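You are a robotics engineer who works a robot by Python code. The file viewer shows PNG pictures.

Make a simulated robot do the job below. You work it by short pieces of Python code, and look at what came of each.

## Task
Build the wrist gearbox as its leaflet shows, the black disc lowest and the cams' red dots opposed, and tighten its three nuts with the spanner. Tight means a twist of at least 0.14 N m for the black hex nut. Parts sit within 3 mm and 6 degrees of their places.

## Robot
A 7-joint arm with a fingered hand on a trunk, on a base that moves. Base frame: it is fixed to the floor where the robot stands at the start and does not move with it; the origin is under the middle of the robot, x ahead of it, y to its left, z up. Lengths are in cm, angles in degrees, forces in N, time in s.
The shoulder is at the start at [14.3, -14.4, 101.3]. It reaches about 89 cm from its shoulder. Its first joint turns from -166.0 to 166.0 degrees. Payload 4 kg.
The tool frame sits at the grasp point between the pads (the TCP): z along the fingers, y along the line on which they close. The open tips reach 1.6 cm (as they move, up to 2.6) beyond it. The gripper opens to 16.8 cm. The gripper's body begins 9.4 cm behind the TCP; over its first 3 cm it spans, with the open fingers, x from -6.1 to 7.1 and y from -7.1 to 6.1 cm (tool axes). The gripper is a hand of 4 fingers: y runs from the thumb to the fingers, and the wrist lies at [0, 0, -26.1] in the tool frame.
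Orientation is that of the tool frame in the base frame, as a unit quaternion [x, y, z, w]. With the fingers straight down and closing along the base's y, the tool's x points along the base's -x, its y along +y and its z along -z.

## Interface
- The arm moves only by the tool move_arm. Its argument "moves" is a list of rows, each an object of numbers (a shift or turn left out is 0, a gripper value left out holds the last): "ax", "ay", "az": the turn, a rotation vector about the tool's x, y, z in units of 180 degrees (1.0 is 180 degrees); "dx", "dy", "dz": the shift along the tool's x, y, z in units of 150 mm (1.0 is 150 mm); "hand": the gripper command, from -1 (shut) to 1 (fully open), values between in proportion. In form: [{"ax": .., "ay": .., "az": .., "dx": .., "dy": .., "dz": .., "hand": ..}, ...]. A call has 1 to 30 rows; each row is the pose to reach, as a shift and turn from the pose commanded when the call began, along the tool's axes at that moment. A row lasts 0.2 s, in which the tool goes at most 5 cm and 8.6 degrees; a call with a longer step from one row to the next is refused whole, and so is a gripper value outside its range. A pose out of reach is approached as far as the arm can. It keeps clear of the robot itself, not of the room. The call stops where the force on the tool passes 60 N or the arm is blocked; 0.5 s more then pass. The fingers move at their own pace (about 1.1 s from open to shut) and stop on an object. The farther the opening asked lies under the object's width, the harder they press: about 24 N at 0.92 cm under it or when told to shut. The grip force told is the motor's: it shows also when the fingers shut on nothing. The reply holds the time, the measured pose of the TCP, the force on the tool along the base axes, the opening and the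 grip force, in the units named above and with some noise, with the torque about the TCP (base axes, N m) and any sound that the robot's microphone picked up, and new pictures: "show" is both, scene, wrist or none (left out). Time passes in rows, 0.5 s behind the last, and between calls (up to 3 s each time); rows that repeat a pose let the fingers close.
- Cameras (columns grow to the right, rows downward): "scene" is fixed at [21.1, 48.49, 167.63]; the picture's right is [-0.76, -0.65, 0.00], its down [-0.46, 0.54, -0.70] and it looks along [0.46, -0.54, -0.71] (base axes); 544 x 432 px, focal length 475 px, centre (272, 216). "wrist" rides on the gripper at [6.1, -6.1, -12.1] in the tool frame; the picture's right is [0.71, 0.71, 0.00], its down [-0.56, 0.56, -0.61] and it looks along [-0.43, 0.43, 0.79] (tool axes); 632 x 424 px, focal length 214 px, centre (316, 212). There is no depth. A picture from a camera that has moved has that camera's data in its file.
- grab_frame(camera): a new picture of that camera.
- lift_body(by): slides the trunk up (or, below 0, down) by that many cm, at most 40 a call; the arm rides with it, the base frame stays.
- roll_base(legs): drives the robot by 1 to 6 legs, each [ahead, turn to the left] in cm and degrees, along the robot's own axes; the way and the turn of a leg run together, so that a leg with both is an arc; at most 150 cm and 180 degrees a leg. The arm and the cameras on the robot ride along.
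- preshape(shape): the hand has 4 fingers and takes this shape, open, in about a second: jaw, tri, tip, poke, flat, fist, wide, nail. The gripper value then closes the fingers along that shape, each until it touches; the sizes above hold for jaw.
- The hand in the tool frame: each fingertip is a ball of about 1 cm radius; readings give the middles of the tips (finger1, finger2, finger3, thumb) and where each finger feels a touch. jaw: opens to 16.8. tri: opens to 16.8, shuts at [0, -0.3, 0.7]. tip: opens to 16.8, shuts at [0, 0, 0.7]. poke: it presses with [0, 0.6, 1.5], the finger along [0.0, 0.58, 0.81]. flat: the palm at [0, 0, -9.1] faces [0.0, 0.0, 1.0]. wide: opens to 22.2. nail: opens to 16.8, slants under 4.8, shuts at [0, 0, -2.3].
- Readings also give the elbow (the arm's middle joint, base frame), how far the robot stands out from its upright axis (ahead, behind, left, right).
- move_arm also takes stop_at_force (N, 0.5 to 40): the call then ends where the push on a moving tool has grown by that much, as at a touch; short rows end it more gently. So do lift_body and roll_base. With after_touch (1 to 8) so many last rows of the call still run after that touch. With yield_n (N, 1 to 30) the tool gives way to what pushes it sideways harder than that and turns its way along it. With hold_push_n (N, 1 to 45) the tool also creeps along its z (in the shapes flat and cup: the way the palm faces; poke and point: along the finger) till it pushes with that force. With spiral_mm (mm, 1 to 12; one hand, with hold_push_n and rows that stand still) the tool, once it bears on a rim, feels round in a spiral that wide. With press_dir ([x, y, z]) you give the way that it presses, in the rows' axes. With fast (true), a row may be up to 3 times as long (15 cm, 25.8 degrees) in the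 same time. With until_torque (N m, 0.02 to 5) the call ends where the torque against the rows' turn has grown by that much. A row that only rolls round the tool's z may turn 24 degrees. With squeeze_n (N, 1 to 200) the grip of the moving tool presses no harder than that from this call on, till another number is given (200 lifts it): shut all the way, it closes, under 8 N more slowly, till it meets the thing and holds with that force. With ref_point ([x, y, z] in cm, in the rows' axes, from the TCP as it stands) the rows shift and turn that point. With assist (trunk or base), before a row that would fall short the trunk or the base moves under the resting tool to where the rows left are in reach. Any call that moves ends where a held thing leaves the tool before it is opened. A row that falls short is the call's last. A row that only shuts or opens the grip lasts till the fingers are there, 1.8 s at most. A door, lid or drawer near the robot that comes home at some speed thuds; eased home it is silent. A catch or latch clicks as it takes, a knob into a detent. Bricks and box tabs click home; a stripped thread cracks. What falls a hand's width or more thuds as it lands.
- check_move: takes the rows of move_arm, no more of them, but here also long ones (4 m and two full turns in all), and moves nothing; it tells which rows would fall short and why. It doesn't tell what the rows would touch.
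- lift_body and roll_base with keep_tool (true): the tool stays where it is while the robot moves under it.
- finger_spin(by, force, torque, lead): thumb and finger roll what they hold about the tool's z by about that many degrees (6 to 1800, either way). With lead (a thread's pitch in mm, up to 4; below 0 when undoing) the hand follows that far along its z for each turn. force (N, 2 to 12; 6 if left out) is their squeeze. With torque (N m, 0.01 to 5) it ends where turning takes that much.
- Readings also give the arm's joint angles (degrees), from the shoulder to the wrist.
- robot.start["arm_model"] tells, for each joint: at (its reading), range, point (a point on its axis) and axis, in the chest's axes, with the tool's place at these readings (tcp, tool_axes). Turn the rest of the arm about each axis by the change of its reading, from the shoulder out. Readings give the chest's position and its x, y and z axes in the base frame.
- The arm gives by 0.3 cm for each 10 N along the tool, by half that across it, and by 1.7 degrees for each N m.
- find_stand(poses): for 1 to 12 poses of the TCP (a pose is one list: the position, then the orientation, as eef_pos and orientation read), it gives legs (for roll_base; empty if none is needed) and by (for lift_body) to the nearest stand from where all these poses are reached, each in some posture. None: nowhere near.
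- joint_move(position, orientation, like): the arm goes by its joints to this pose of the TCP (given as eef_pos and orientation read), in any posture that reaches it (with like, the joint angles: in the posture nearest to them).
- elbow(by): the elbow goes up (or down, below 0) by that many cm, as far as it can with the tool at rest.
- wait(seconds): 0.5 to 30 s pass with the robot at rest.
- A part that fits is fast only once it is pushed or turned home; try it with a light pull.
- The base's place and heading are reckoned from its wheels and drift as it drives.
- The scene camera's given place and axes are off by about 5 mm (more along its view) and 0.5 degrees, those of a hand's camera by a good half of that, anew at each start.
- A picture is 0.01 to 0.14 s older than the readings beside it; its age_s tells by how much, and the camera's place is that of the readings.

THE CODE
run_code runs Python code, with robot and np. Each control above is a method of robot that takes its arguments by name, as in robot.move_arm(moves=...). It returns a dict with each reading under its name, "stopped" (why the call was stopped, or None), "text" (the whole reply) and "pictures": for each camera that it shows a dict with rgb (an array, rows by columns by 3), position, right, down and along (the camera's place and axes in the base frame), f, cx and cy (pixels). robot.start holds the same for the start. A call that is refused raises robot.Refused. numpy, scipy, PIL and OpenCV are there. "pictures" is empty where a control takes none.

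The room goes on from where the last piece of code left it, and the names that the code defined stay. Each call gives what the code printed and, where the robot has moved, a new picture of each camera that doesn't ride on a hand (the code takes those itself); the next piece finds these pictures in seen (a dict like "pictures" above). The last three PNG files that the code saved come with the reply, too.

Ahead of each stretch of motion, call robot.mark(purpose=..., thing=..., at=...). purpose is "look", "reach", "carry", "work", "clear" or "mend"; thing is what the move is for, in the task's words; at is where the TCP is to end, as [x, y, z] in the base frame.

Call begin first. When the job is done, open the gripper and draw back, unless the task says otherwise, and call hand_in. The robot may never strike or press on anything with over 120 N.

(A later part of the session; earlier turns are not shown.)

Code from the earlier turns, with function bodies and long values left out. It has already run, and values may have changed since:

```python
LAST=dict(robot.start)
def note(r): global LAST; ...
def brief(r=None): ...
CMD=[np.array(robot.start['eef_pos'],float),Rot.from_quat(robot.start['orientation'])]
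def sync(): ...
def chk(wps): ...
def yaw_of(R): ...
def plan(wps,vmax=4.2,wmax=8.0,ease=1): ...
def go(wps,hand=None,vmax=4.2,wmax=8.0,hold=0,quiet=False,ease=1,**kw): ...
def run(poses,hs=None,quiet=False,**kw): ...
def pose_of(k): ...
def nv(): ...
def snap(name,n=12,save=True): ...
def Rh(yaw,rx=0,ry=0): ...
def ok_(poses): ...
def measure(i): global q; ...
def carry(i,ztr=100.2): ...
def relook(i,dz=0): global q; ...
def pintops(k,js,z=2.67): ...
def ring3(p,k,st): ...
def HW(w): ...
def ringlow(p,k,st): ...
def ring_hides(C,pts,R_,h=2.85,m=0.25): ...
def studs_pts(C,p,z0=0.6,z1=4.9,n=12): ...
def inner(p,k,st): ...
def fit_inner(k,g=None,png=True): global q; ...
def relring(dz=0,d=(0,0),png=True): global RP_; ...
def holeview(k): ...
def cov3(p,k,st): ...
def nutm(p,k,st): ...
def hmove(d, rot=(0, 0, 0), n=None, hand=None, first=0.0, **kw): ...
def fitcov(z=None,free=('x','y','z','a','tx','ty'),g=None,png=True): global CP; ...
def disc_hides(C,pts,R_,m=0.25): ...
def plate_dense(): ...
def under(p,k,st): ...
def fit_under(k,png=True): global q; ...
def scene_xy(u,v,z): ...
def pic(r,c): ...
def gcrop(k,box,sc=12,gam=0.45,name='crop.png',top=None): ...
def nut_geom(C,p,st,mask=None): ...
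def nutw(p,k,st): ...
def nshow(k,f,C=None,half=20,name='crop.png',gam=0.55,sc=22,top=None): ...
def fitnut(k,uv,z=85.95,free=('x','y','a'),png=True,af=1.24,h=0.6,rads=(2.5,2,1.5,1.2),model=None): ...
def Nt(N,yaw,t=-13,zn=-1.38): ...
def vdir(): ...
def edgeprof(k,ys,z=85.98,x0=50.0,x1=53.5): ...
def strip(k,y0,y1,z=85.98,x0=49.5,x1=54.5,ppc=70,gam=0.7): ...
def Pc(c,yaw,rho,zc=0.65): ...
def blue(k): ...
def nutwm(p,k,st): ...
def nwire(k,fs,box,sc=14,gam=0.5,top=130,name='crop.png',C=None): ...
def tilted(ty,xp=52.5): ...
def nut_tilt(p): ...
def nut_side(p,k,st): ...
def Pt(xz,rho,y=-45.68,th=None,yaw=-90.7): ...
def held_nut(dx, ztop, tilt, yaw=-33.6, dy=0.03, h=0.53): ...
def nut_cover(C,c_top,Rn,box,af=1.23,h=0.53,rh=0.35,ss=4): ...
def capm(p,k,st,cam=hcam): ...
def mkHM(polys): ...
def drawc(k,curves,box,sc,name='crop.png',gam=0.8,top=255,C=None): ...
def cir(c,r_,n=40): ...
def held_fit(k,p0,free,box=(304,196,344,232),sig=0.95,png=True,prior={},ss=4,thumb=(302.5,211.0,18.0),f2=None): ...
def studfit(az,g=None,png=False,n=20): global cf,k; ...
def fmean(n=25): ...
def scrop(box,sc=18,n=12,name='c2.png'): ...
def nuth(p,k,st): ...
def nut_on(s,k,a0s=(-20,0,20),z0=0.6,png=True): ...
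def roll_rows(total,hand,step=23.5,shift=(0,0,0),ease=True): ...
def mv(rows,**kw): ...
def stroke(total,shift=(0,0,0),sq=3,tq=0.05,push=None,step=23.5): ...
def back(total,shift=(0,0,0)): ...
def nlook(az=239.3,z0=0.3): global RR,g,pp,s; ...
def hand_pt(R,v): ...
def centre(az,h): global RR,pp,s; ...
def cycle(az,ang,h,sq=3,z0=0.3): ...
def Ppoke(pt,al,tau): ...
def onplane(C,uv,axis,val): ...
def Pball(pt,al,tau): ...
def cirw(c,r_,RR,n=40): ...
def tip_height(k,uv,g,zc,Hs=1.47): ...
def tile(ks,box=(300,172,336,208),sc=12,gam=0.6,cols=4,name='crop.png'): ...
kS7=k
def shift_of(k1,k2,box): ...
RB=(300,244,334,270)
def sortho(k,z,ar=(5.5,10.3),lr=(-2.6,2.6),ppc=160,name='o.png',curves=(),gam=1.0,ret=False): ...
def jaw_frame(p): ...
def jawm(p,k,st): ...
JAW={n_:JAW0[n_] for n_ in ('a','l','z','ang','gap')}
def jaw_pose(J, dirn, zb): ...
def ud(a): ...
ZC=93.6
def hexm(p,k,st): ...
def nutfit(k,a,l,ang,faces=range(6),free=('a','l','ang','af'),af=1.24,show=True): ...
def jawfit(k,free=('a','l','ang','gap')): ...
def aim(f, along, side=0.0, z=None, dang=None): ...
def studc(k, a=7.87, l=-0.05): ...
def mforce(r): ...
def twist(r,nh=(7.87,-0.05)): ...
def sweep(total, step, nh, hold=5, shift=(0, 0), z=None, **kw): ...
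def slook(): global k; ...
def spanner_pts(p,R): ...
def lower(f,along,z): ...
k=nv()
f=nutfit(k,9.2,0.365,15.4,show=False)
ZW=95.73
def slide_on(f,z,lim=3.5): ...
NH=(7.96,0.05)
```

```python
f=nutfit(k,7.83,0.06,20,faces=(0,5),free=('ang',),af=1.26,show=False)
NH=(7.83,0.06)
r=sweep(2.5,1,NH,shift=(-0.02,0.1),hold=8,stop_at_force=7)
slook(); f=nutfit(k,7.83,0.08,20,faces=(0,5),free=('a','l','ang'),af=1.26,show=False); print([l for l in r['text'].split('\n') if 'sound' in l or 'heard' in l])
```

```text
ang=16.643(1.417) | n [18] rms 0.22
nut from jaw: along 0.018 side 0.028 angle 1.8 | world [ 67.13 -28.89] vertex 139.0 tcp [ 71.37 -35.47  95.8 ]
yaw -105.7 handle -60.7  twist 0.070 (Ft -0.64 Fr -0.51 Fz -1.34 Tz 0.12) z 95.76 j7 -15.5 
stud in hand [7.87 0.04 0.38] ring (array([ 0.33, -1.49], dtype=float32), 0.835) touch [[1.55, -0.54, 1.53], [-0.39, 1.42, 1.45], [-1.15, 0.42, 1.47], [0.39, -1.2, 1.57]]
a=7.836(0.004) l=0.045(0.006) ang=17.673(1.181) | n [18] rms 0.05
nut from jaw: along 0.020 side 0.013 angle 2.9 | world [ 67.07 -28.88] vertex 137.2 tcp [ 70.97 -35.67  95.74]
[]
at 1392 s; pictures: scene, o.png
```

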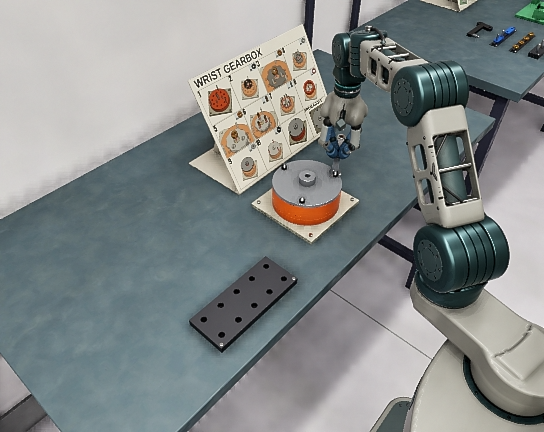

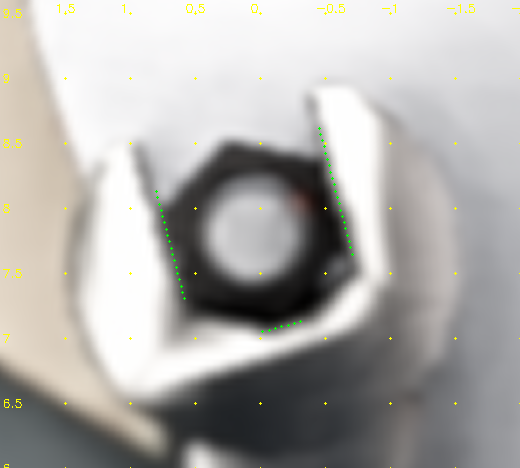

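```python
NH=(7.84,0.045)
r=sweep(22,2,NH,shift=(-0.1,0.06),z=95.78,stop_at_force=5,until_torque=0.2,hold=7)
slook(); f=nutfit(k,7.88,0.06,19,faces=(0,5),free=('a','l','ang'),af=1.26,show=False)
```

```text
yaw -127.9 handle -82.9  twist 0.169 (Ft 0.37 Fr 0.69 Fz -1.39 Tz 0.14) z 95.87 j7 3.2 
stud in hand [7.8  0.09 0.34] ring None touch [[1.52, -0.47, 1.48], [-0.42, 1.47, 1.55], [-1.22, 0.42, 1.54], [0.4, -1.19, 1.43]]
a=7.831(0.004) l=0.088(0.006) ang=18.519(1.179) | n [18] rms 0.04
nut from jaw: along 0.026 side 0.055 angle 3.7 | world [ 67.14 -28.84] vertex 116.0 tcp [ 68.24 -36.59  95.86]
at 1396 s; pictures: scene, o.png
```

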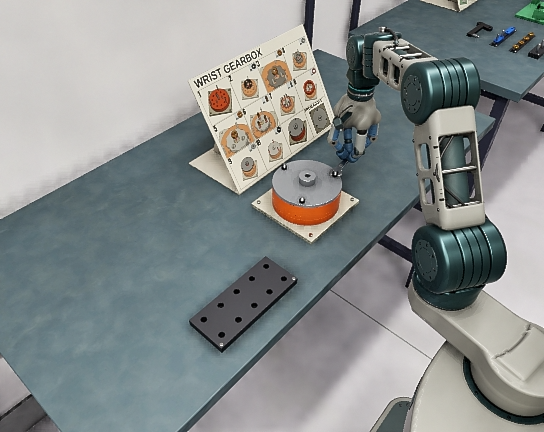

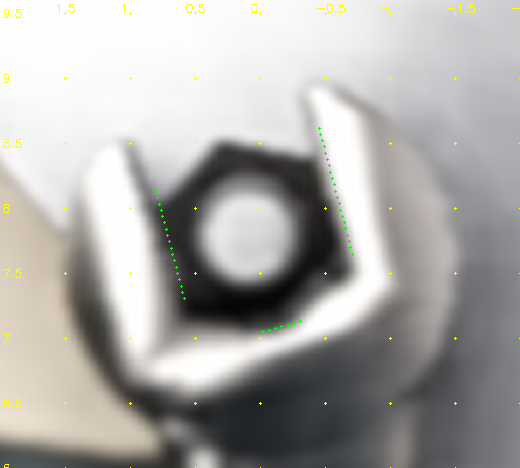

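```python
NH=(7.82,0.09)
r=sweep(10,1.5,NH,shift=(-0.04,0.06),z=95.74,stop_at_force=5.5,until_torque=0.2,hold=8)
slook(); f=nutfit(k,7.85,0.08,19,faces=(0,5),free=('a','l','ang'),af=1.26,show=False); print(r['text'])
```

```text
yaw -137.8 handle -92.8  twist 0.249 (Ft 0.75 Fr -2.35 Fz -0.51 Tz 0.19) z 95.7 j7 12.0 
stud in hand [7.87 0.12 0.38] ring (array([ 0.47, -1.58], dtype=float32), 0.785) touch [[1.43, -0.5, 1.52], [-0.49, 1.49, 1.52], [-1.2, 0.45, 1.5], [0.47, -1.16, 1.45]]
a=7.838(0.004) l=0.112(0.006) ang=18.666(1.174) | n [18] rms 0.05
nut from jaw: along 0.039 side 0.076 angle 3.9 | world [ 67.03 -28.91] vertex 106.2 tcp [ 66.8  -36.75  95.68]
t: 1399.9
eef_pos: [66.76, -36.71, 95.7]
orientation: [0.933, 0.36, 0.001, -0.003]
ft_force: [1.5, 2.3, -0.5]
mean force: [0.84, 2.32, -0.51]
ft_torque: [0.02, -0.01, 0.19]
grip_width: 0.93
finger_force: 6.5
shape: wide
fingertips: [[1.48, -0.04, 0.67], [0.01, 1.41, 0.72], [-1.14, 0.01, 0.59], [0.01, -1.2, 0.56]]
touch: [[1.43, -0.5, 1.52], [-0.49, 1.49, 1.52], [-1.2, 0.45, 1.5], [0.47, -1.16, 1.45]]
joint angles: [10.8, 27.6, 30.6, 81.0, -0.9, 68.5, 12.0]
elbow: [44.14, -20.29, 129.15]
joints allow a turn about the tool's z of: [160.0, -190.0]
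trunk travel left (down, up): [-56.7, 2.3]
robot x, y, heading: [8.83, -7.95, 1.7]
stands out: [63.1, 25.5, 26.7, 36.4]
chest position: [8.65, -8.02, 108.31]
chest axes: [[0.9996, 0.0284, -0.0002], [-0.0284, 0.9996, -0.0002], [0.0002, 0.0002, 1.0]]
stops so far: 2, the hardest at 87 N
at 1400 s; pictures: scene, o.png
```

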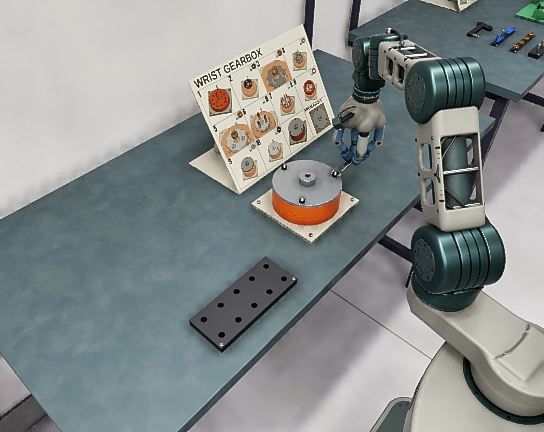

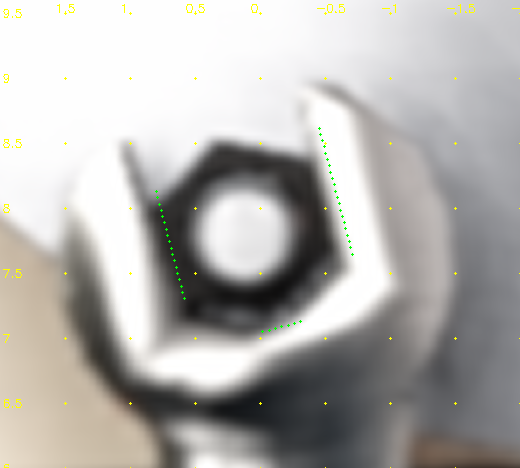

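```python
NH=(7.84,0.11)
r=sweep(4,1,NH,shift=(0.02,0.04),hold=8,stop_at_force=5.5)
slook(); f=nutfit(k,7.85,0.1,19,faces=(0,5),free=('a','l','ang'),af=1.26,show=False); print([l for l in r['text'].split('\n') if l.split(':')[0] not in ('t','eef_pos','orientation','grip_width','finger_force','shape','fingertips','touch','joint angles','elbow','chest position','chest axes','stands out')])
```

```text
yaw -141.8 handle -96.8  twist 0.324 (Ft 1.58 Fr -2.15 Fz -0.12 Tz 0.20) z 95.76 j7 15.3 
stud in hand [7.87 0.13 0.38] ring (array([ 0.63, -1.71], dtype=float32), 0.899) touch [[1.48, -0.4, 1.49], [-0.39, 1.54, 1.5], [-1.21, 0.46, 1.5], [0.37, -1.24, 1.41]]
a=7.837(0.004) l=0.115(0.006) ang=18.591(1.197) | n [18] rms 0.06
nut from jaw: along 0.039 side 0.079 angle 3.8 | world [ 67.06 -28.89] vertex 102.1 tcp [ 66.28 -36.69  95.75]
['ft_force: [2.6, 1.8, -0.2]', 'mean force: [1.8, 1.97, -0.12]', 'ft_torque: [0.06, -0.03, 0.2]', "joints allow a turn about the tool's z of: [160.0, -200.0]", 'trunk travel left (down, up): [-56.7, 2.3]', 'robot x, y, heading: [8.83, -7.95, 1.7]', 'stops so far: 2, the hardest at 87 N']
at 1403 s; pictures: scene, o.png
```

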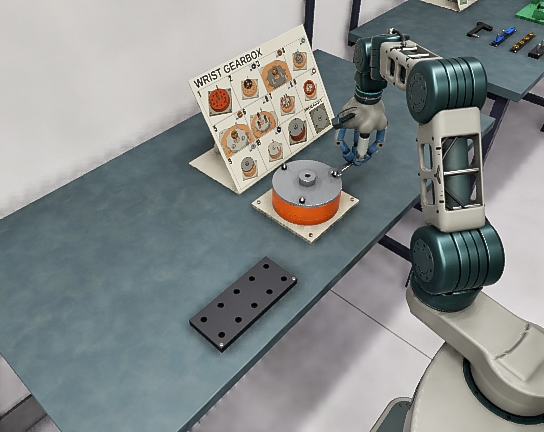

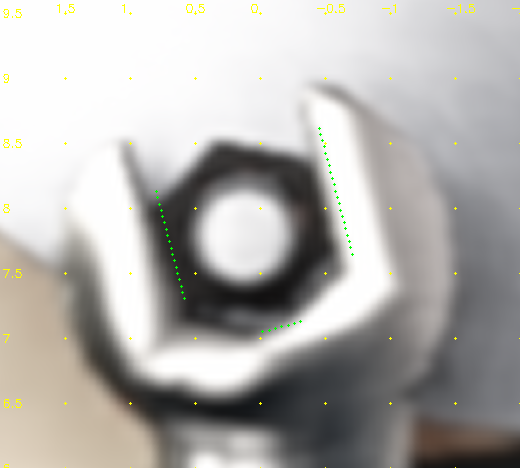

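```python
robot.mark(purpose='clear', thing='black hex nut', at=[67.0,-38.4,96.4])
NH=(7.84,0.115)
r=sweep(-3.3,1.2,NH,shift=(0.0,0.04),hold=2)
slook(); f=nutfit(k,7.87,0.06,15.5,faces=(0,5),free=('a','l','ang'),af=1.26,show=False)
y0=yaw_of(CMD[1]); p0=CMD[0].copy(); u_w=np.r_[ud(y0+225+15),0]
if abs(f['dang'])<2.6:
    r=run([(p0-u_w*d_+[0,0,z_],CMD[1]) for d_,z_ in ((0.2,0),(0.6,0),(1.1,0.02),(1.55,0.1),(1.75,0.5))],stop_at_force=4)
    k=nv(); snap(k,n=16,save=False); j=jawfit(k); f=nutfit(k,9.5,0.5,16); print(shift_of(kS7,k,RB)); kC_done=k
```

```text
yaw -139.4 handle -94.4  twist 0.044 (Ft 1.20 Fr -0.49 Fz -0.27 Tz -0.05) z 95.64 j7 12.9 
stud in hand [7.93 0.08 0.34] ring (array([ 0.03, -1.66], dtype=float32), 0.845) touch [[1.51, -0.49, 1.43], [-0.45, 1.45, 1.54], [-1.21, 0.36, 1.5], [0.42, -1.22, 1.35]]
a=7.956(0.004) l=0.078(0.006) ang=17.407(1.146) | n [18] rms 0.03
nut from jaw: along 0.145 side 0.014 angle 2.6 | world [ 67.1  -28.89] vertex 103.8 tcp [ 66.67 -36.83  95.65]
at 1404 s; pictures: scene, o.png
```

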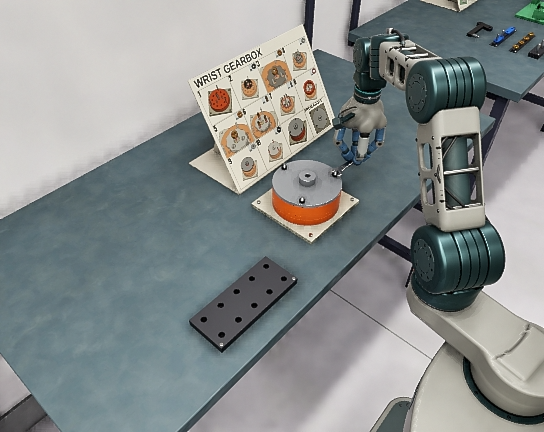

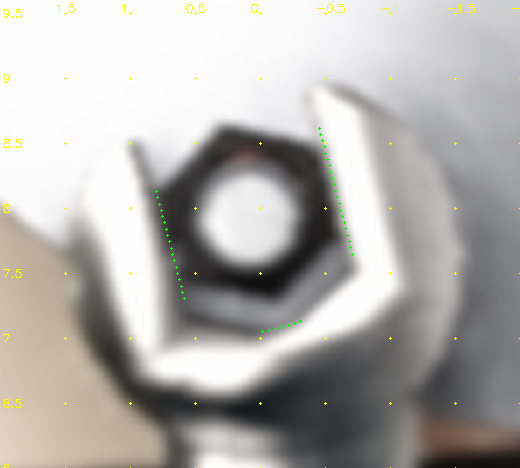

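```python
y0=yaw_of(CMD[1]); p0=CMD[0].copy(); u_w=np.r_[ud(y0+225+15.5),0]
r=run([(p0-u_w*d_+[0,0,z_],CMD[1]) for d_,z_ in ((0.2,0.03),(0.6,0.05),(1.1,0.07),(1.55,0.15),(1.75,0.6))],stop_at_force=4)
k=nv(); snap(k,n=16,save=False); j=jawfit(k); f=nutfit(k,9.5,0.5,16); print(shift_of(kS7,k,RB)); kC_done=k
dA=126.0
ph,RA_=jaw_pose(np.array([77.85,-22.55])-1.7*ud(dA),dA,96.3); print(ph,yaw_of(RA_))
p0=CMD[0].copy(); pre=ph-[10.0,0.3,0]
wps=[(p0+[0.5,0.2,1.7],Rh(y0+4)),(pre,RA_)]
chk(wps)
for q in plan(wps,vmax=2.6,ease=2): print(np.round(q[0],1),np.round(spanner_pts(*q)[0],1))
```

```text
t 1405.2 pos [66.92, -38.55, 96.38] yaw -138.6 tilt 0.0 F [-0.1, -0.2, -0.7] T [-0.05, 0.0, 0.0] w 0.93 ff 6.6 stop None q [12.6, 26.6, 32.2, 77.3, -0.5, 70.5, 11.5]
    touch: [[1.49, -0.43, 1.51], [-0.44, 1.43, 1.48], [-1.16, 0.39, 1.55], [0.39, -1.17, 1.37]]
    joints allow a turn about the tool's z of: [160.0, -190.0]
    stops so far: 2, the hardest at 87 N
   tips [[1.48, -0.04, 0.67], [0.04, 1.34, 0.68], [-1.14, 0.01, 0.59], [0.01, -1.2, 0.56]]
a=7.798(0.007) l=0.020(0.003) ang=12.306(0.632) gap=1.322(0.007) | n [41] rms 0.20
a=9.586(0.003) l=0.459(0.003) ang=16.843(0.715) af=1.265(0.004) | n [54] rms 0.14
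nut from jaw: along 1.817 side -0.034 angle 2.0 | world [ 67.04 -28.89] vertex 103.6 tcp [ 66.95 -38.48  96.33]
(array([ 0.04, -1.69], dtype=float32), 0.815)
[ 81.7  -31.21  98.3 ] -113.8
every row is in reach
fingertips at the last pose, as now bent (base frame): [[72.3, -30.1, 97.7], [73.0, -32.1, 97.6], [71.2, -32.6, 97.7], [70.6, -31.0, 97.7]]
[ 67.3 -38.3  96.9] [ 67.4 -30.5  95.1]
[ 68.  -37.4  97.5] [ 67.6 -29.6  95.7]
[ 69.2 -35.7  98.1] [ 67.9 -28.   96.3]
[ 70.4 -33.6  98.2] [ 68.4 -26.1  96.4]
[ 71.3 -32.2  98.3] [ 68.7 -24.8  96.5]
[ 71.7 -31.5  98.3] [ 68.9 -24.2  96.5]
at 1405 s; pictures: scene, o.png
```

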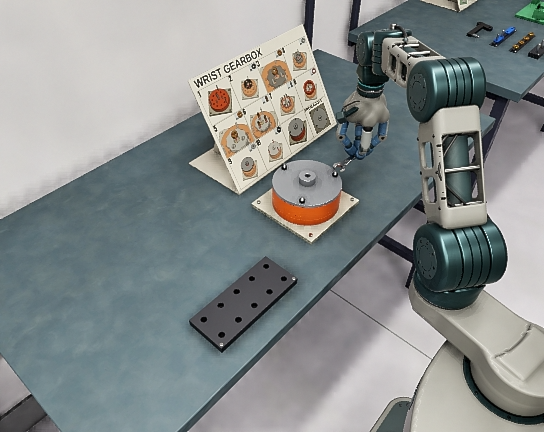

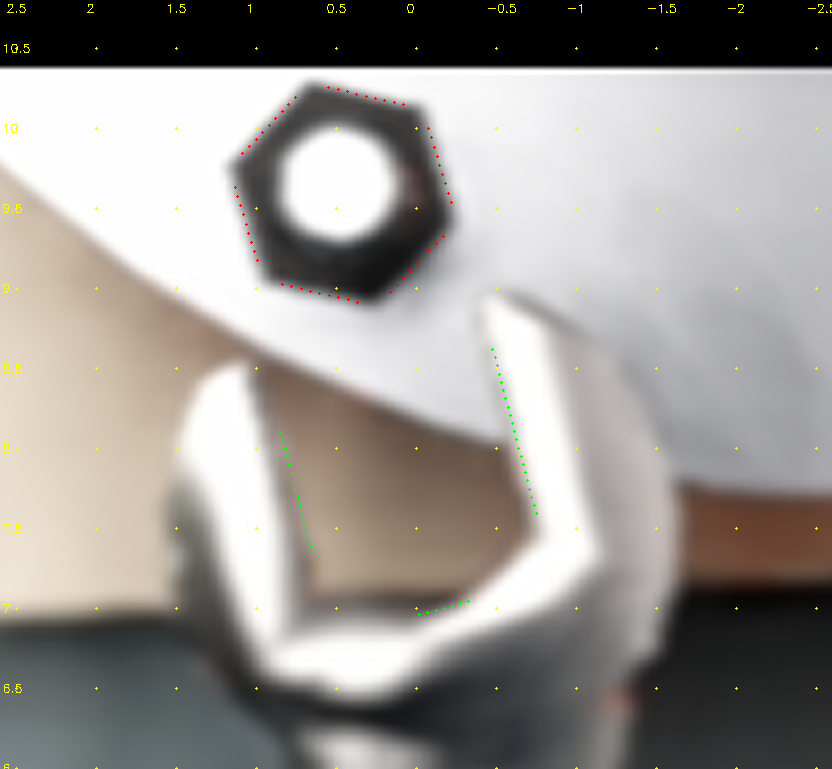

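```python
robot.mark(purpose='carry', thing='spanner', at=[80.8,-29.8,95.8])
wps=[(p0+[0.2,-0.1,1.8],Rh(y0+3)),(pre+[-2,-3,0.1],Rh(-124)),(pre,RA_)]
r=go(wps,vmax=2.4,ease=1)
if not r['stopped']:
    r=robot.roll_base(legs=[[10,0]]); note(r); sync(); brief(r)
k=nv(); snap(k,n=24,save=False); j=jawfit(k); print(shift_of(kS7,k,RB))
sortho(k,ZC+0.35-pose_of(k)[0][2],ar=(6.0,10.8));
```

```text
t 1406.9 pos [71.66, -31.56, 98.48] yaw -114.7 tilt 0.4 F [-0.2, -0.5, -0.2] T [-0.02, -0.01, 0.02] w 0.93 ff 6.4 stop None q [10.6, 18.7, 32.6, 72.4, -0.6, 75.3, -2.4]
    touch: [[1.47, -0.5, 1.52], [-0.39, 1.49, 1.49], [-1.19, 0.32, 1.51], [0.37, -1.22, 1.38]]
    joints allow a turn about the tool's z of: [180.0, -180.0]
    stops so far: 2, the hardest at 87 N
t 1408.2 pos [81.56, -31.06, 98.39] yaw -114.6 tilt 0.3 F [-0.1, 0.3, -0.7] T [-0.01, 0.01, 0.01] w 0.93 ff 6.6 stop None q [10.6, 18.7, 32.6, 72.4, -0.6, 75.2, -2.2]
    touch: [[1.55, -0.51, 1.52], [-0.37, 1.36, 1.46], [-1.18, 0.43, 1.57], [0.39, -1.23, 1.39]]
    stops so far: 2, the hardest at 87 N
a=7.796(0.006) l=0.024(0.003) ang=15.153(0.556) gap=1.333(0.005) | n [46] rms 0.15
(array([ 1.06, -1.09], dtype=float32), 0.406)
at 1408 s; pictures: scene, o.png
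```

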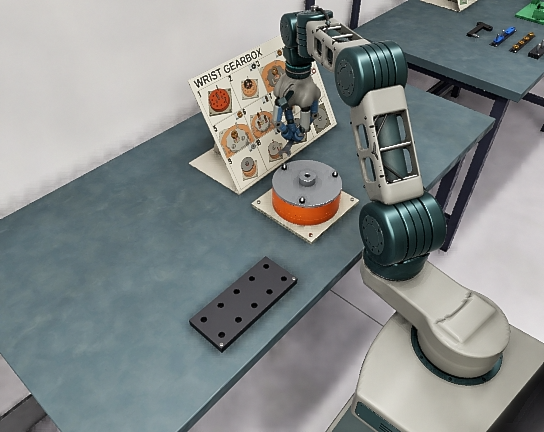

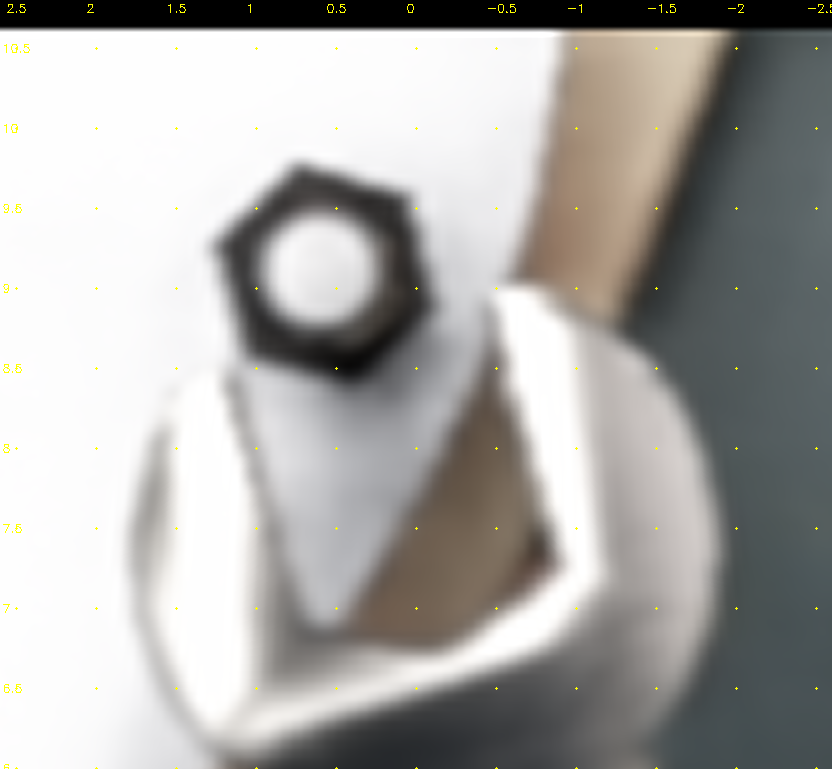

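```python
f=nutfit(k,9.1,0.57,15,show=False)
r=lower(f,1.55,95.8)
k=nv(); snap(k,n=24,save=False)
j=jawfit(k); f=nutfit(k,9.3,0.4,15)
```

```text
a=9.079(0.003) l=0.563(0.004) ang=13.963(0.855) af=1.242(0.005) | n [54] rms 0.12
nut from jaw: along 1.354 side 0.196 angle -0.8 | world [ 77.84 -22.68] vertex 124.4 tcp [ 81.55 -31.01  98.31]
[ 81.39 -31.39  95.8 ] -115.4
t 1410.2 pos [81.34, -31.22, 95.86] yaw -115.6 tilt 0.2 F [0.1, 0.7, -1.8] T [-0.02, 0.0, -0.02] w 0.93 ff 6.7 stop None q [9.9, 19.7, 33.2, 76.6, 0.1, 70.0, -2.3]
    mean force: [-0.06, -0.01, -0.83]
    touch: [[1.52, -0.48, 1.47], [-0.4, 1.37, 1.51], [-1.15, 0.46, 1.52], [0.4, -1.19, 1.38]]
    joints allow a turn about the tool's z of: [180.0, -180.0]
    stops so far: 2, the hardest at 87 N
   tips [[1.48, -0.04, 0.67], [0.04, 1.34, 0.68], [-1.14, 0.01, 0.59], [0.01, -1.2, 0.56]]
a=7.780(0.007) l=0.081(0.004) ang=12.686(0.621) gap=1.458(0.006) | n [44] rms 0.17
a=9.222(0.003) l=0.377(0.003) ang=14.482(0.736) af=1.271(0.004) | n [53] rms 0.14
nut from jaw: along 1.445 side -0.020 angle -0.3 | world [ 77.91 -22.65] vertex 124.0 tcp [ 81.34 -31.22  95.85]
at 1410 s; pictures: scene, o.png
```

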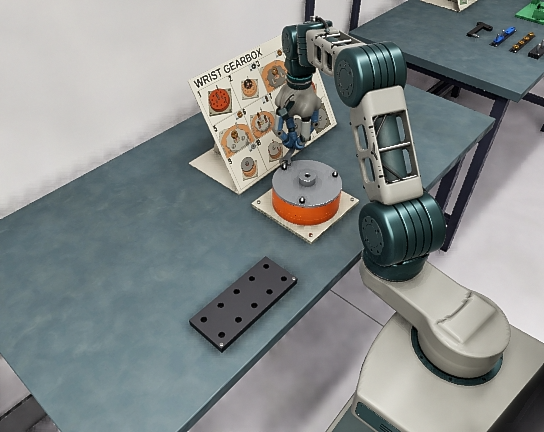

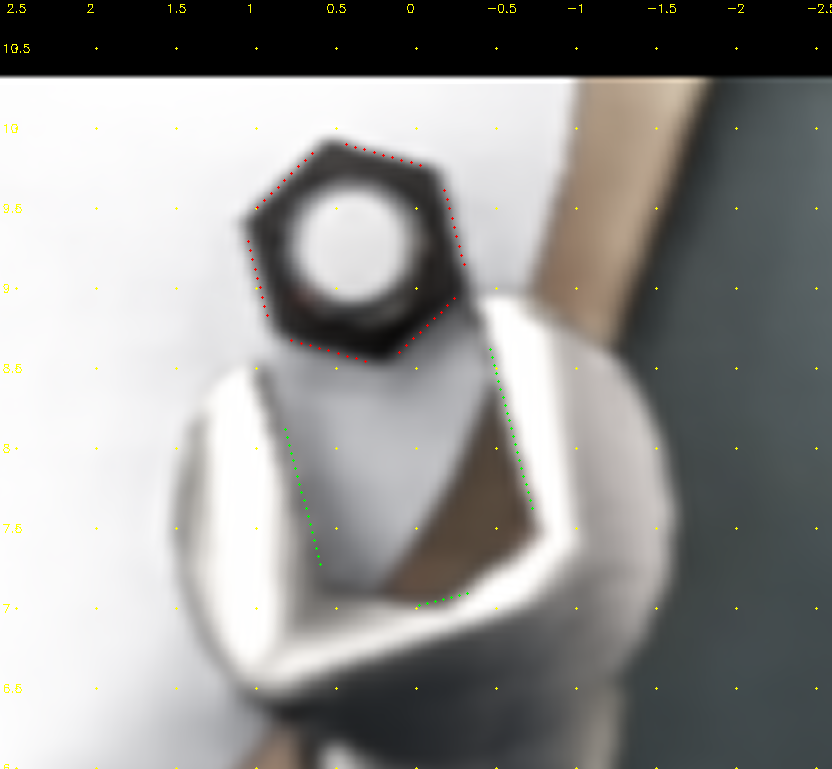

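```python
robot.mark(purpose='work', thing='black hex nut', at=[80.5,-30.1,95.8])
JAW.update(l=0.038)
f=nutfit(k,9.22,0.377,14.5,show=False)
r=slide_on(f,95.74)
sc_=slook(); twist(LAST,sc_[:2])
```

```text
a=9.222(0.003) l=0.377(0.003) ang=14.485(0.736) af=1.271(0.004) | n [53] rms 0.14
nut from jaw: along 1.442 side -0.030 angle -0.3 | world [ 77.91 -22.65] vertex 124.0 tcp [ 81.34 -31.22  95.85]
t 1412.8 pos [80.58, -30.27, 95.62] yaw -115.7 tilt 0.2 F [1.0, 1.2, -0.3] T [0.01, 0.01, -0.05] w 0.93 ff 6.4 stop None q [8.8, 20.5, 31.0, 80.5, 0.0, 68.4, -1.9]
    mean force: [0.17, 0.29, -0.88]
    touch: [[1.54, -0.5, 1.53], [-0.4, 1.37, 1.49], [-1.24, 0.46, 1.5], [0.44, -1.23, 1.34]]
    joints allow a turn about the tool's z of: [180.0, -180.0]
    stops so far: 2, the hardest at 87 N
   tips [[1.48, -0.04, 0.67], [0.04, 1.34, 0.68], [-1.14, 0.01, 0.59], [0.01, -1.2, 0.56]]
stud in hand [7.85 0.01 0.46] ring (array([ 0.28, -0.29], dtype=float32), 0.516) touch [[1.54, -0.5, 1.53], [-0.4, 1.37, 1.49], [-1.24, 0.46, 1.5], [0.44, -1.23, 1.34]]
yaw -115.7 handle -70.7  twist -0.030 (Ft 0.26 Fr -0.22 Fz -0.88 Tz -0.05) z 95.62 j7 -1.9
at 1413 s; pictures: scene, o.png
```

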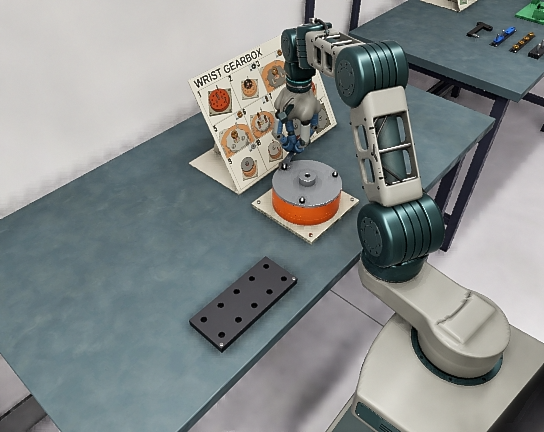

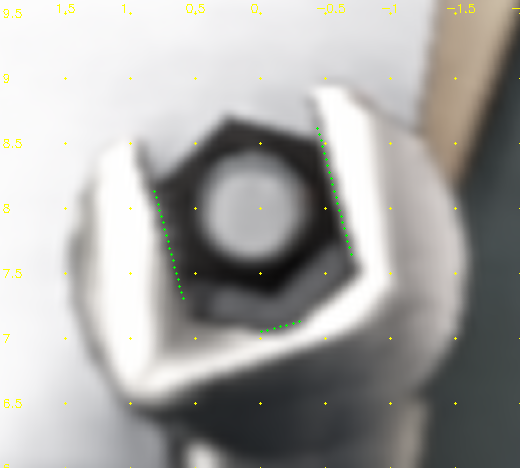

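```python
f=nutfit(k,8.01,0.06,14.5,faces=(0,5),free=('a','l','ang'),af=1.26,show=False)
NH=(f['a'],f['l'])
def slook(a=7.88,l=0.06,ang=18):
    global k,f
    k=nv(); snap(k,n=24,save=False); f=nutfit(k,a,l,ang,faces=(0,5),free=('a','l','ang'),af=1.26,show=False); print('touch',LAST.get('touch'))
    sortho(k,-1.6,ar=(6.0,9.6),lr=(-2,2),ppc=130,curves=[(jawm(JAW,k,None)[1],(0,255,0)),(hexm(f,k,None)[1],(255,0,0))])
r=sweep(30,2.2,NH,shift=(0.0,0.03),z=95.76,stop_at_force=4.5,until_torque=0.2,hold=6)
slook()
```

```text
a=8.005(0.004) l=0.065(0.006) ang=14.647(1.144) | n [18] rms 0.04
nut from jaw: along 0.186 side -0.021 angle -0.2 | world [ 77.83 -22.7 ] vertex 124.1 tcp [ 80.55 -30.22  95.68]
yaw -145.4 handle -100.4  twist 0.013 (Ft -0.46 Fr -0.18 Fz -1.16 Tz 0.05) z 95.8 j7 23.6 
a=7.990(0.004) l=0.087(0.006) ang=16.506(1.190) | n [18] rms 0.08
nut from jaw: along 0.177 side 0.004 angle 1.7 | world [ 77.81 -22.74] vertex 96.1 tcp [ 76.44 -30.62  95.8 ]
touch [[1.49, -0.57, 1.44], [-0.36, 1.42, 1.55], [-1.23, 0.47, 1.49], [0.5, -1.15, 1.49]]
at 1420 s; pictures: scene, o.png
```

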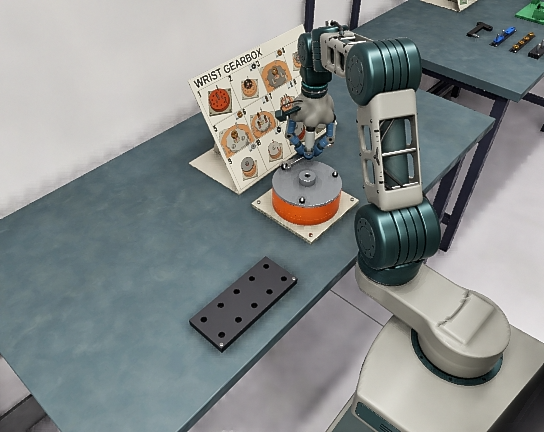

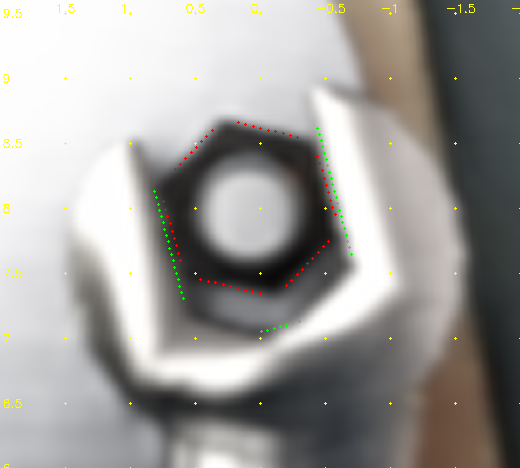

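```python
NH=(f['a'],f['l'])
r=sweep(33,2.5,NH,shift=(0.05,0.04),z=95.76,stop_at_force=4.5,until_torque=0.2,hold=6)
slook(7.92,0.07,17)
```

```text
yaw -178.2 handle -133.2  twist 0.099 (Ft -0.26 Fr -1.66 Fz -0.78 Tz 0.12) z 95.75 j7 53.5 
a=7.852(0.004) l=0.056(0.008) ang=17.262(1.462) | n [18] rms 0.19
nut from jaw: along 0.036 side 0.009 angle 2.5 | world [ 77.74 -22.73] vertex 64.0 tcp [ 72.39 -28.48  95.72]
touch [[1.52, -0.35, 1.51], [-0.47, 1.4, 1.55], [-1.15, 0.41, 1.58], [0.44, -1.23, 1.37]]
at 1428 s; pictures: scene, o.png
```

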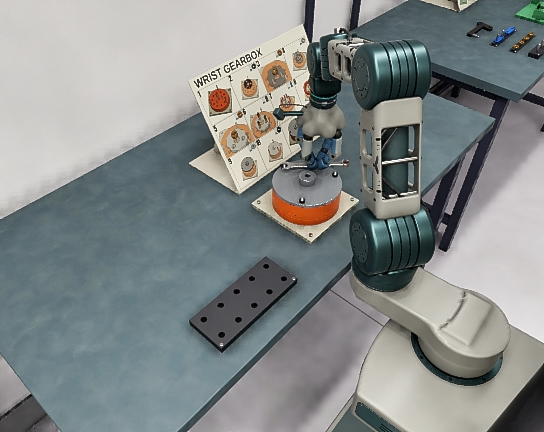

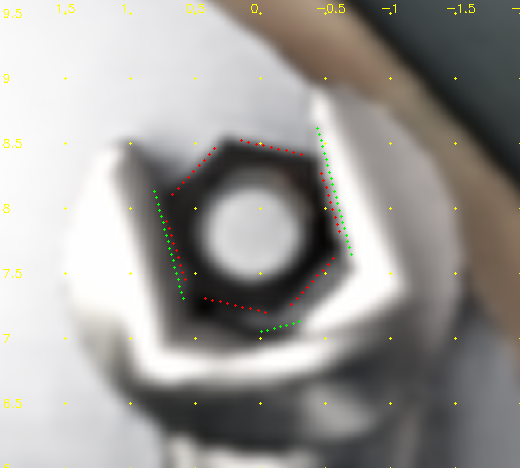

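```python
fA=dict(f)
def around(f,along,dang,z): return aim(f,along,z=z,dang=dang)
zz=95.78
poses=[around(f,al,da,zz) for al,da in ((0.05,0.9),(0.1,1.8),(0.35,2.0),(0.75,2.0),(1.2,2.0),(1.6,2.5),(1.8,6),(1.8,13),(1.8,21),(1.8,29),(1.8,37),(1.8,45),(1.8,52),(1.75,58),(1.65,61.5),(1.58,62.3),(1.58,62.3),(1.58,62.3))]
print(ok_(poses))
r=run(poses,stop_at_force=5)
k=nv(); snap(k,n=24,save=False)
j=jawfit(k); f=nutfit(k,9.3,0.4,15)
```

```text
True
t 1433.5 pos [81.03, -31.6, 95.75] yaw -116.1 tilt 0.3 F [0.2, 0.0, -0.8] T [0.01, 0.0, 0.01] w 0.93 ff 6.7 stop None q [11.1, 18.5, 33.1, 77.0, 0.5, 69.9, -2.0]
    mean force: [0.51, -0.11, -0.65]
    touch: [[1.51, -0.55, 1.48], [-0.42, 1.4, 1.52], [-1.17, 0.45, 1.49], [0.35, -1.21, 1.52]]
    joints allow a turn about the tool's z of: [180.0, -180.0]
    stops so far: 2, the hardest at 87 N
   tips [[1.48, -0.04, 0.67], [0.04, 1.34, 0.68], [-1.14, 0.01, 0.59], [0.01, -1.2, 0.56]]
a=7.782(0.006) l=0.058(0.004) ang=12.162(0.686) gap=1.456(0.006) | n [41] rms 0.18
a=9.310(0.004) l=0.294(0.005) ang=19.020(1.104) af=0.987(0.006) | n [40] rms 0.30
nut from jaw: along 1.506 side -0.133 angle 4.2 | world [ 77.82 -22.88] vertex 127.9 tcp [ 81.11 -31.59  95.74]
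at 1433 s; pictures: scene, o.png
```

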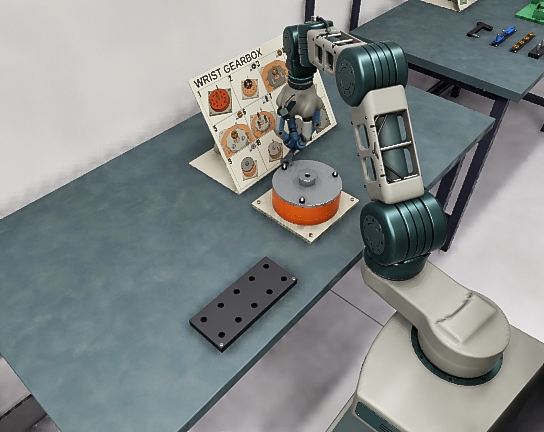

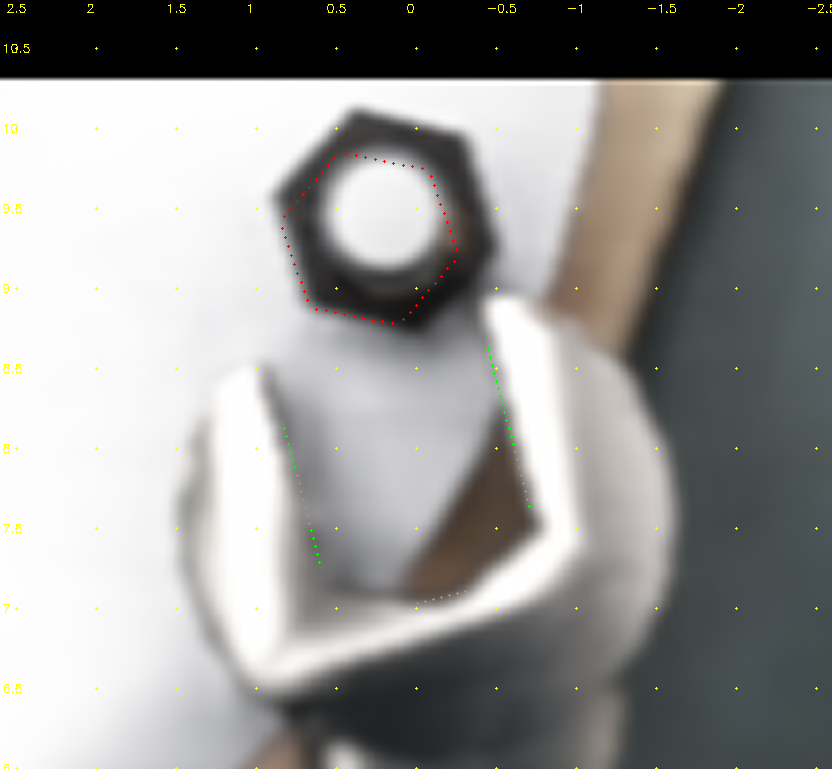

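```python
JAW.update(l=0.025)
f=nutfit(k,9.42,0.19,14.5,show=False)
r=run([aim(f,al,z=95.76,dang=0) for al in (1.55,1.46,1.46)])
k=nv(); snap(k,n=24,save=False); f=nutfit(k,9.25,0.39,14.5)
if abs(f['side'])<0.07 and abs(f['dang'])<2 and abs(f['af']-1.265)<0.03:
    r=slide_on(f,95.76); slook(7.97,0.06,14.5); twist(LAST,(7.97,0.06))
```

```text
a=9.419(0.003) l=0.181(0.003) ang=16.230(0.717) af=1.269(0.004) | n [52] rms 0.16
nut from jaw: along 1.585 side -0.258 angle 1.4 | world [ 77.9  -22.74] vertex 125.1 tcp [ 81.11 -31.59  95.74]
t 1434.2 pos [81.23, -31.35, 95.92] yaw -116.2 tilt 0.3 F [0.7, 0.0, -1.0] T [-0.04, 0.01, 0.01] w 0.93 ff 6.1 stop None q [10.9, 18.3, 33.2, 76.7, 0.5, 70.1, -1.6]
    touch: [[1.57, -0.52, 1.53], [-0.39, 1.41, 1.49], [-1.2, 0.45, 1.48], [0.42, -1.2, 1.38]]
    joints allow a turn about the tool's z of: [180.0, -180.0]
    stops so far: 2, the hardest at 87 N
   tips [[1.48, -0.04, 0.67], [0.04, 1.34, 0.68], [-1.14, 0.01, 0.59], [0.01, -1.2, 0.56]]
a=9.227(0.003) l=0.457(0.003) ang=16.524(0.726) af=1.273(0.004) | n [54] rms 0.15
nut from jaw: along 1.471 side 0.058 angle 1.7 | world [ 77.81 -22.66] vertex 125.3 tcp [ 81.22 -31.25  95.85]
t 1437.2 pos [80.56, -30.07, 95.74] yaw -116.1 tilt 0.3 F [-2.3, -2.4, 0.0] T [-0.03, 0.03, 0.18] w 0.93 ff 6.4 stop None q [9.6, 19.0, 30.7, 80.8, 0.6, 68.5, -1.3]
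    mean force: [-1.0, -0.67, -0.87]
    touch: [[1.46, -0.4, 1.55], [-0.32, 1.37, 1.49], [-1.18, 0.38, 1.48], [0.42, -1.2, 1.52]]
    joints allow a turn about the tool's z of: [180.0, -180.0]
    stops so far: 2, the hardest at 87 N
   tips [[1.48, -0.04, 0.67], [0.04, 1.34, 0.68], [-1.14, 0.01, 0.59], [0.01, -1.2, 0.56]]
a=7.867(0.004) l=0.069(0.006) ang=16.146(1.192) | n [18] rms 0.05
nut from jaw: along 0.057 side 0.030 angle 1.3 | world [ 77.87 -22.63] vertex 125.0 tcp [ 80.48 -30.05  95.78]
touch [[1.46, -0.4, 1.55], [-0.32, 1.37, 1.49], [-1.18, 0.38, 1.48], [0.42, -1.2, 1.52]]
yaw -116.1 handle -71.1  twist 0.087 (Ft -1.17 Fr 0.30 Fz -0.87 Tz 0.18) z 95.74 j7 -1.3
at 1437 s; pictures: scene, o.png
```

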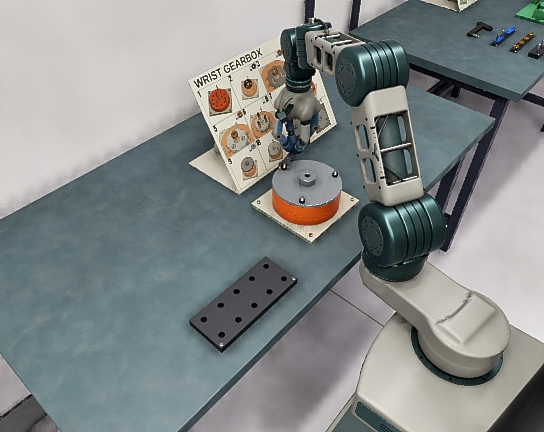

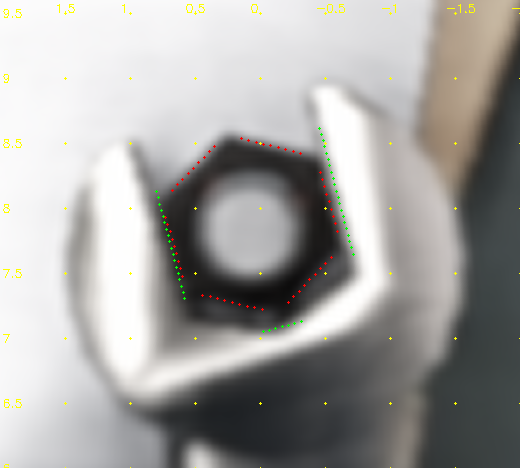

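```python
NH=(f['a'],f['l'])
r=sweep(22,2.2,NH,shift=(-0.03,0.09),z=95.72,stop_at_force=5.5,until_torque=0.22,hold=8)
slook(7.87,0.1,18)
```

```text
yaw -137.9 handle -92.9  twist 0.149 (Ft 1.26 Fr 0.36 Fz -0.72 Tz 0.05) z 95.86 j7 17.1 
a=7.872(0.004) l=0.060(0.007) ang=17.789(1.241) | n [18] rms 0.09
nut from jaw: along 0.059 side 0.020 angle 3.0 | world [ 77.85 -22.68] vertex 104.8 tcp [ 77.49 -30.54  95.83]
touch [[1.47, -0.33, 1.46], [-0.37, 1.3, 1.46], [-1.23, 0.45, 1.51], [0.4, -1.2, 1.42]]
at 1441 s; pictures: scene, o.png
```

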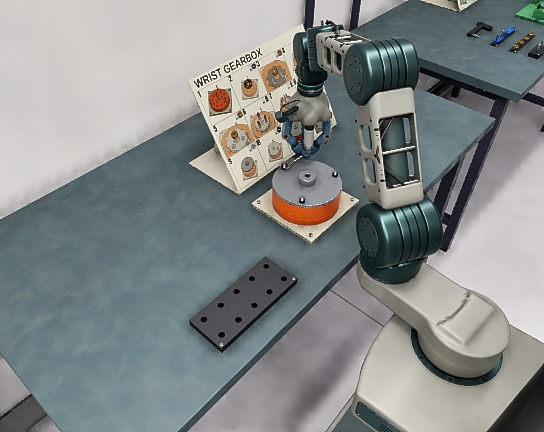

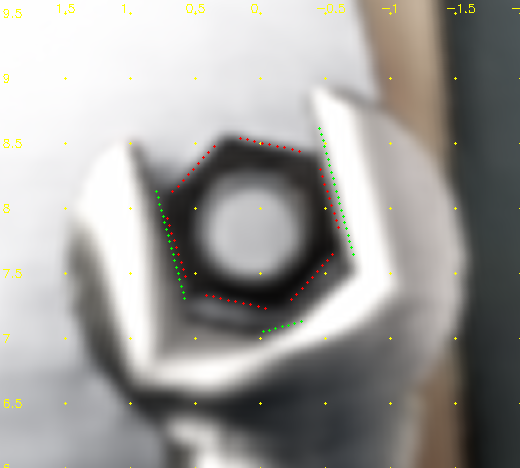

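```python
NH=(f['a'],f['l'])
r=sweep(14,1.8,NH,shift=(0.0,0.03),z=95.66,stop_at_force=5.5,until_torque=0.22,hold=8)
slook(7.87,0.1,18); print([l for l in r['text'].split('\n') if l.split(':')[0] not in ('t','eef_pos','orientation','grip_width','finger_force','shape','fingertips','touch','joint angles','elbow','chest position','chest axes','stands out')])
```

```text
yaw -151.9 handle -106.9  twist 0.319 (Ft 1.52 Fr 1.50 Fz -0.90 Tz 0.20) z 95.7 j7 29.6 
a=7.858(0.004) l=0.100(0.007) ang=18.700(1.263) | n [18] rms 0.10
nut from jaw: along 0.056 side 0.063 angle 3.9 | world [ 77.84 -22.73] vertex 91.7 tcp [ 75.64 -30.28  95.72]
touch [[1.54, -0.4, 1.53], [-0.39, 1.47, 1.52], [-1.13, 0.47, 1.49], [0.41, -1.25, 1.34]]
['ft_force: [0.7, -2.4, -1.3]', 'mean force: [1.03, -1.87, -0.9]', 'ft_torque: [-0.01, 0.01, 0.2]', "joints allow a turn about the tool's z of: [150.0, -210.0]", 'trunk travel left (down, up): [-56.7, 2.3]', 'robot x, y, heading: [18.76, -7.64, 2.0]', 'stops so far: 2, the hardest at 87 N']
at 1445 s; pictures: scene, o.png
```

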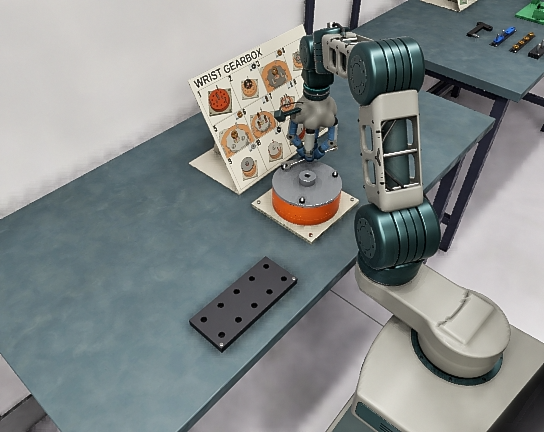

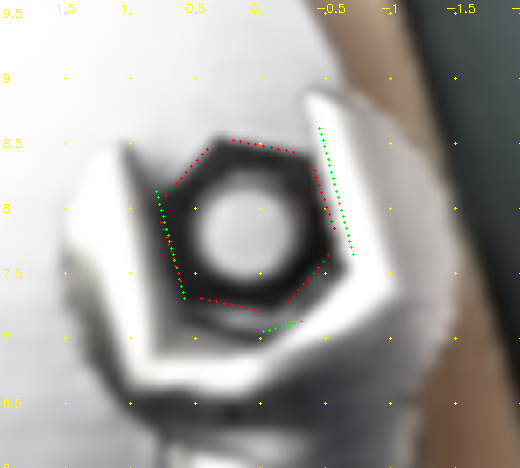

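```python
robot.mark(purpose='clear', thing='black hex nut', at=[75.9,-32.0,96.4])
fA2=dict(f)
poses=[aim(f,al,side=sd,z=z_,dang=da) for al,sd,da,z_ in ((0.06,0.04,1.0,95.68),(0.08,0.02,2.2,95.68),(0.12,0.01,3.0,95.7),(0.3,0.01,3.0,95.7),(0.7,0.01,3.0,95.72),(1.2,0.01,3.0,95.75),(1.6,0.0,3.0,95.9),(1.8,0,3.0,96.4))]
r=run(poses,stop_at_force=6)
k=nv(); snap(k,n=20,save=False); j=jawfit(k); f=nutfit(k,9.55,0.5,15.5); kA_done=k
```

```text
t 1446.9 pos [75.92, -32.12, 96.36] yaw -149.4 tilt 0.2 F [-0.5, 0.2, -0.8] T [-0.01, -0.01, -0.01] w 0.93 ff 6.6 stop None q [7.4, 27.8, 24.2, 89.7, 0.0, 66.0, 26.1]
    touch: [[1.48, -0.49, 1.43], [-0.41, 1.36, 1.54], [-1.19, 0.46, 1.5], [0.39, -1.21, 1.37]]
    joints allow a turn about the tool's z of: [150.0, -210.0]
    stops so far: 2, the hardest at 87 N
   tips [[1.48, -0.04, 0.67], [0.02, 1.57, 0.64], [-1.14, 0.01, 0.59], [0.01, -1.2, 0.56]]
a=7.752(0.009) l=0.012(0.004) ang=14.207(0.565) gap=1.321(0.006) | n [44] rms 0.18
a=9.577(0.002) l=0.487(0.003) ang=17.549(0.712) af=1.270(0.004) | n [54] rms 0.12
nut from jaw: along 1.817 side -0.003 angle 2.7 | world [ 77.85 -22.71] vertex 93.3 tcp [ 75.96 -32.11  96.4 ]
at 1447 s; pictures: scene, o.png
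```

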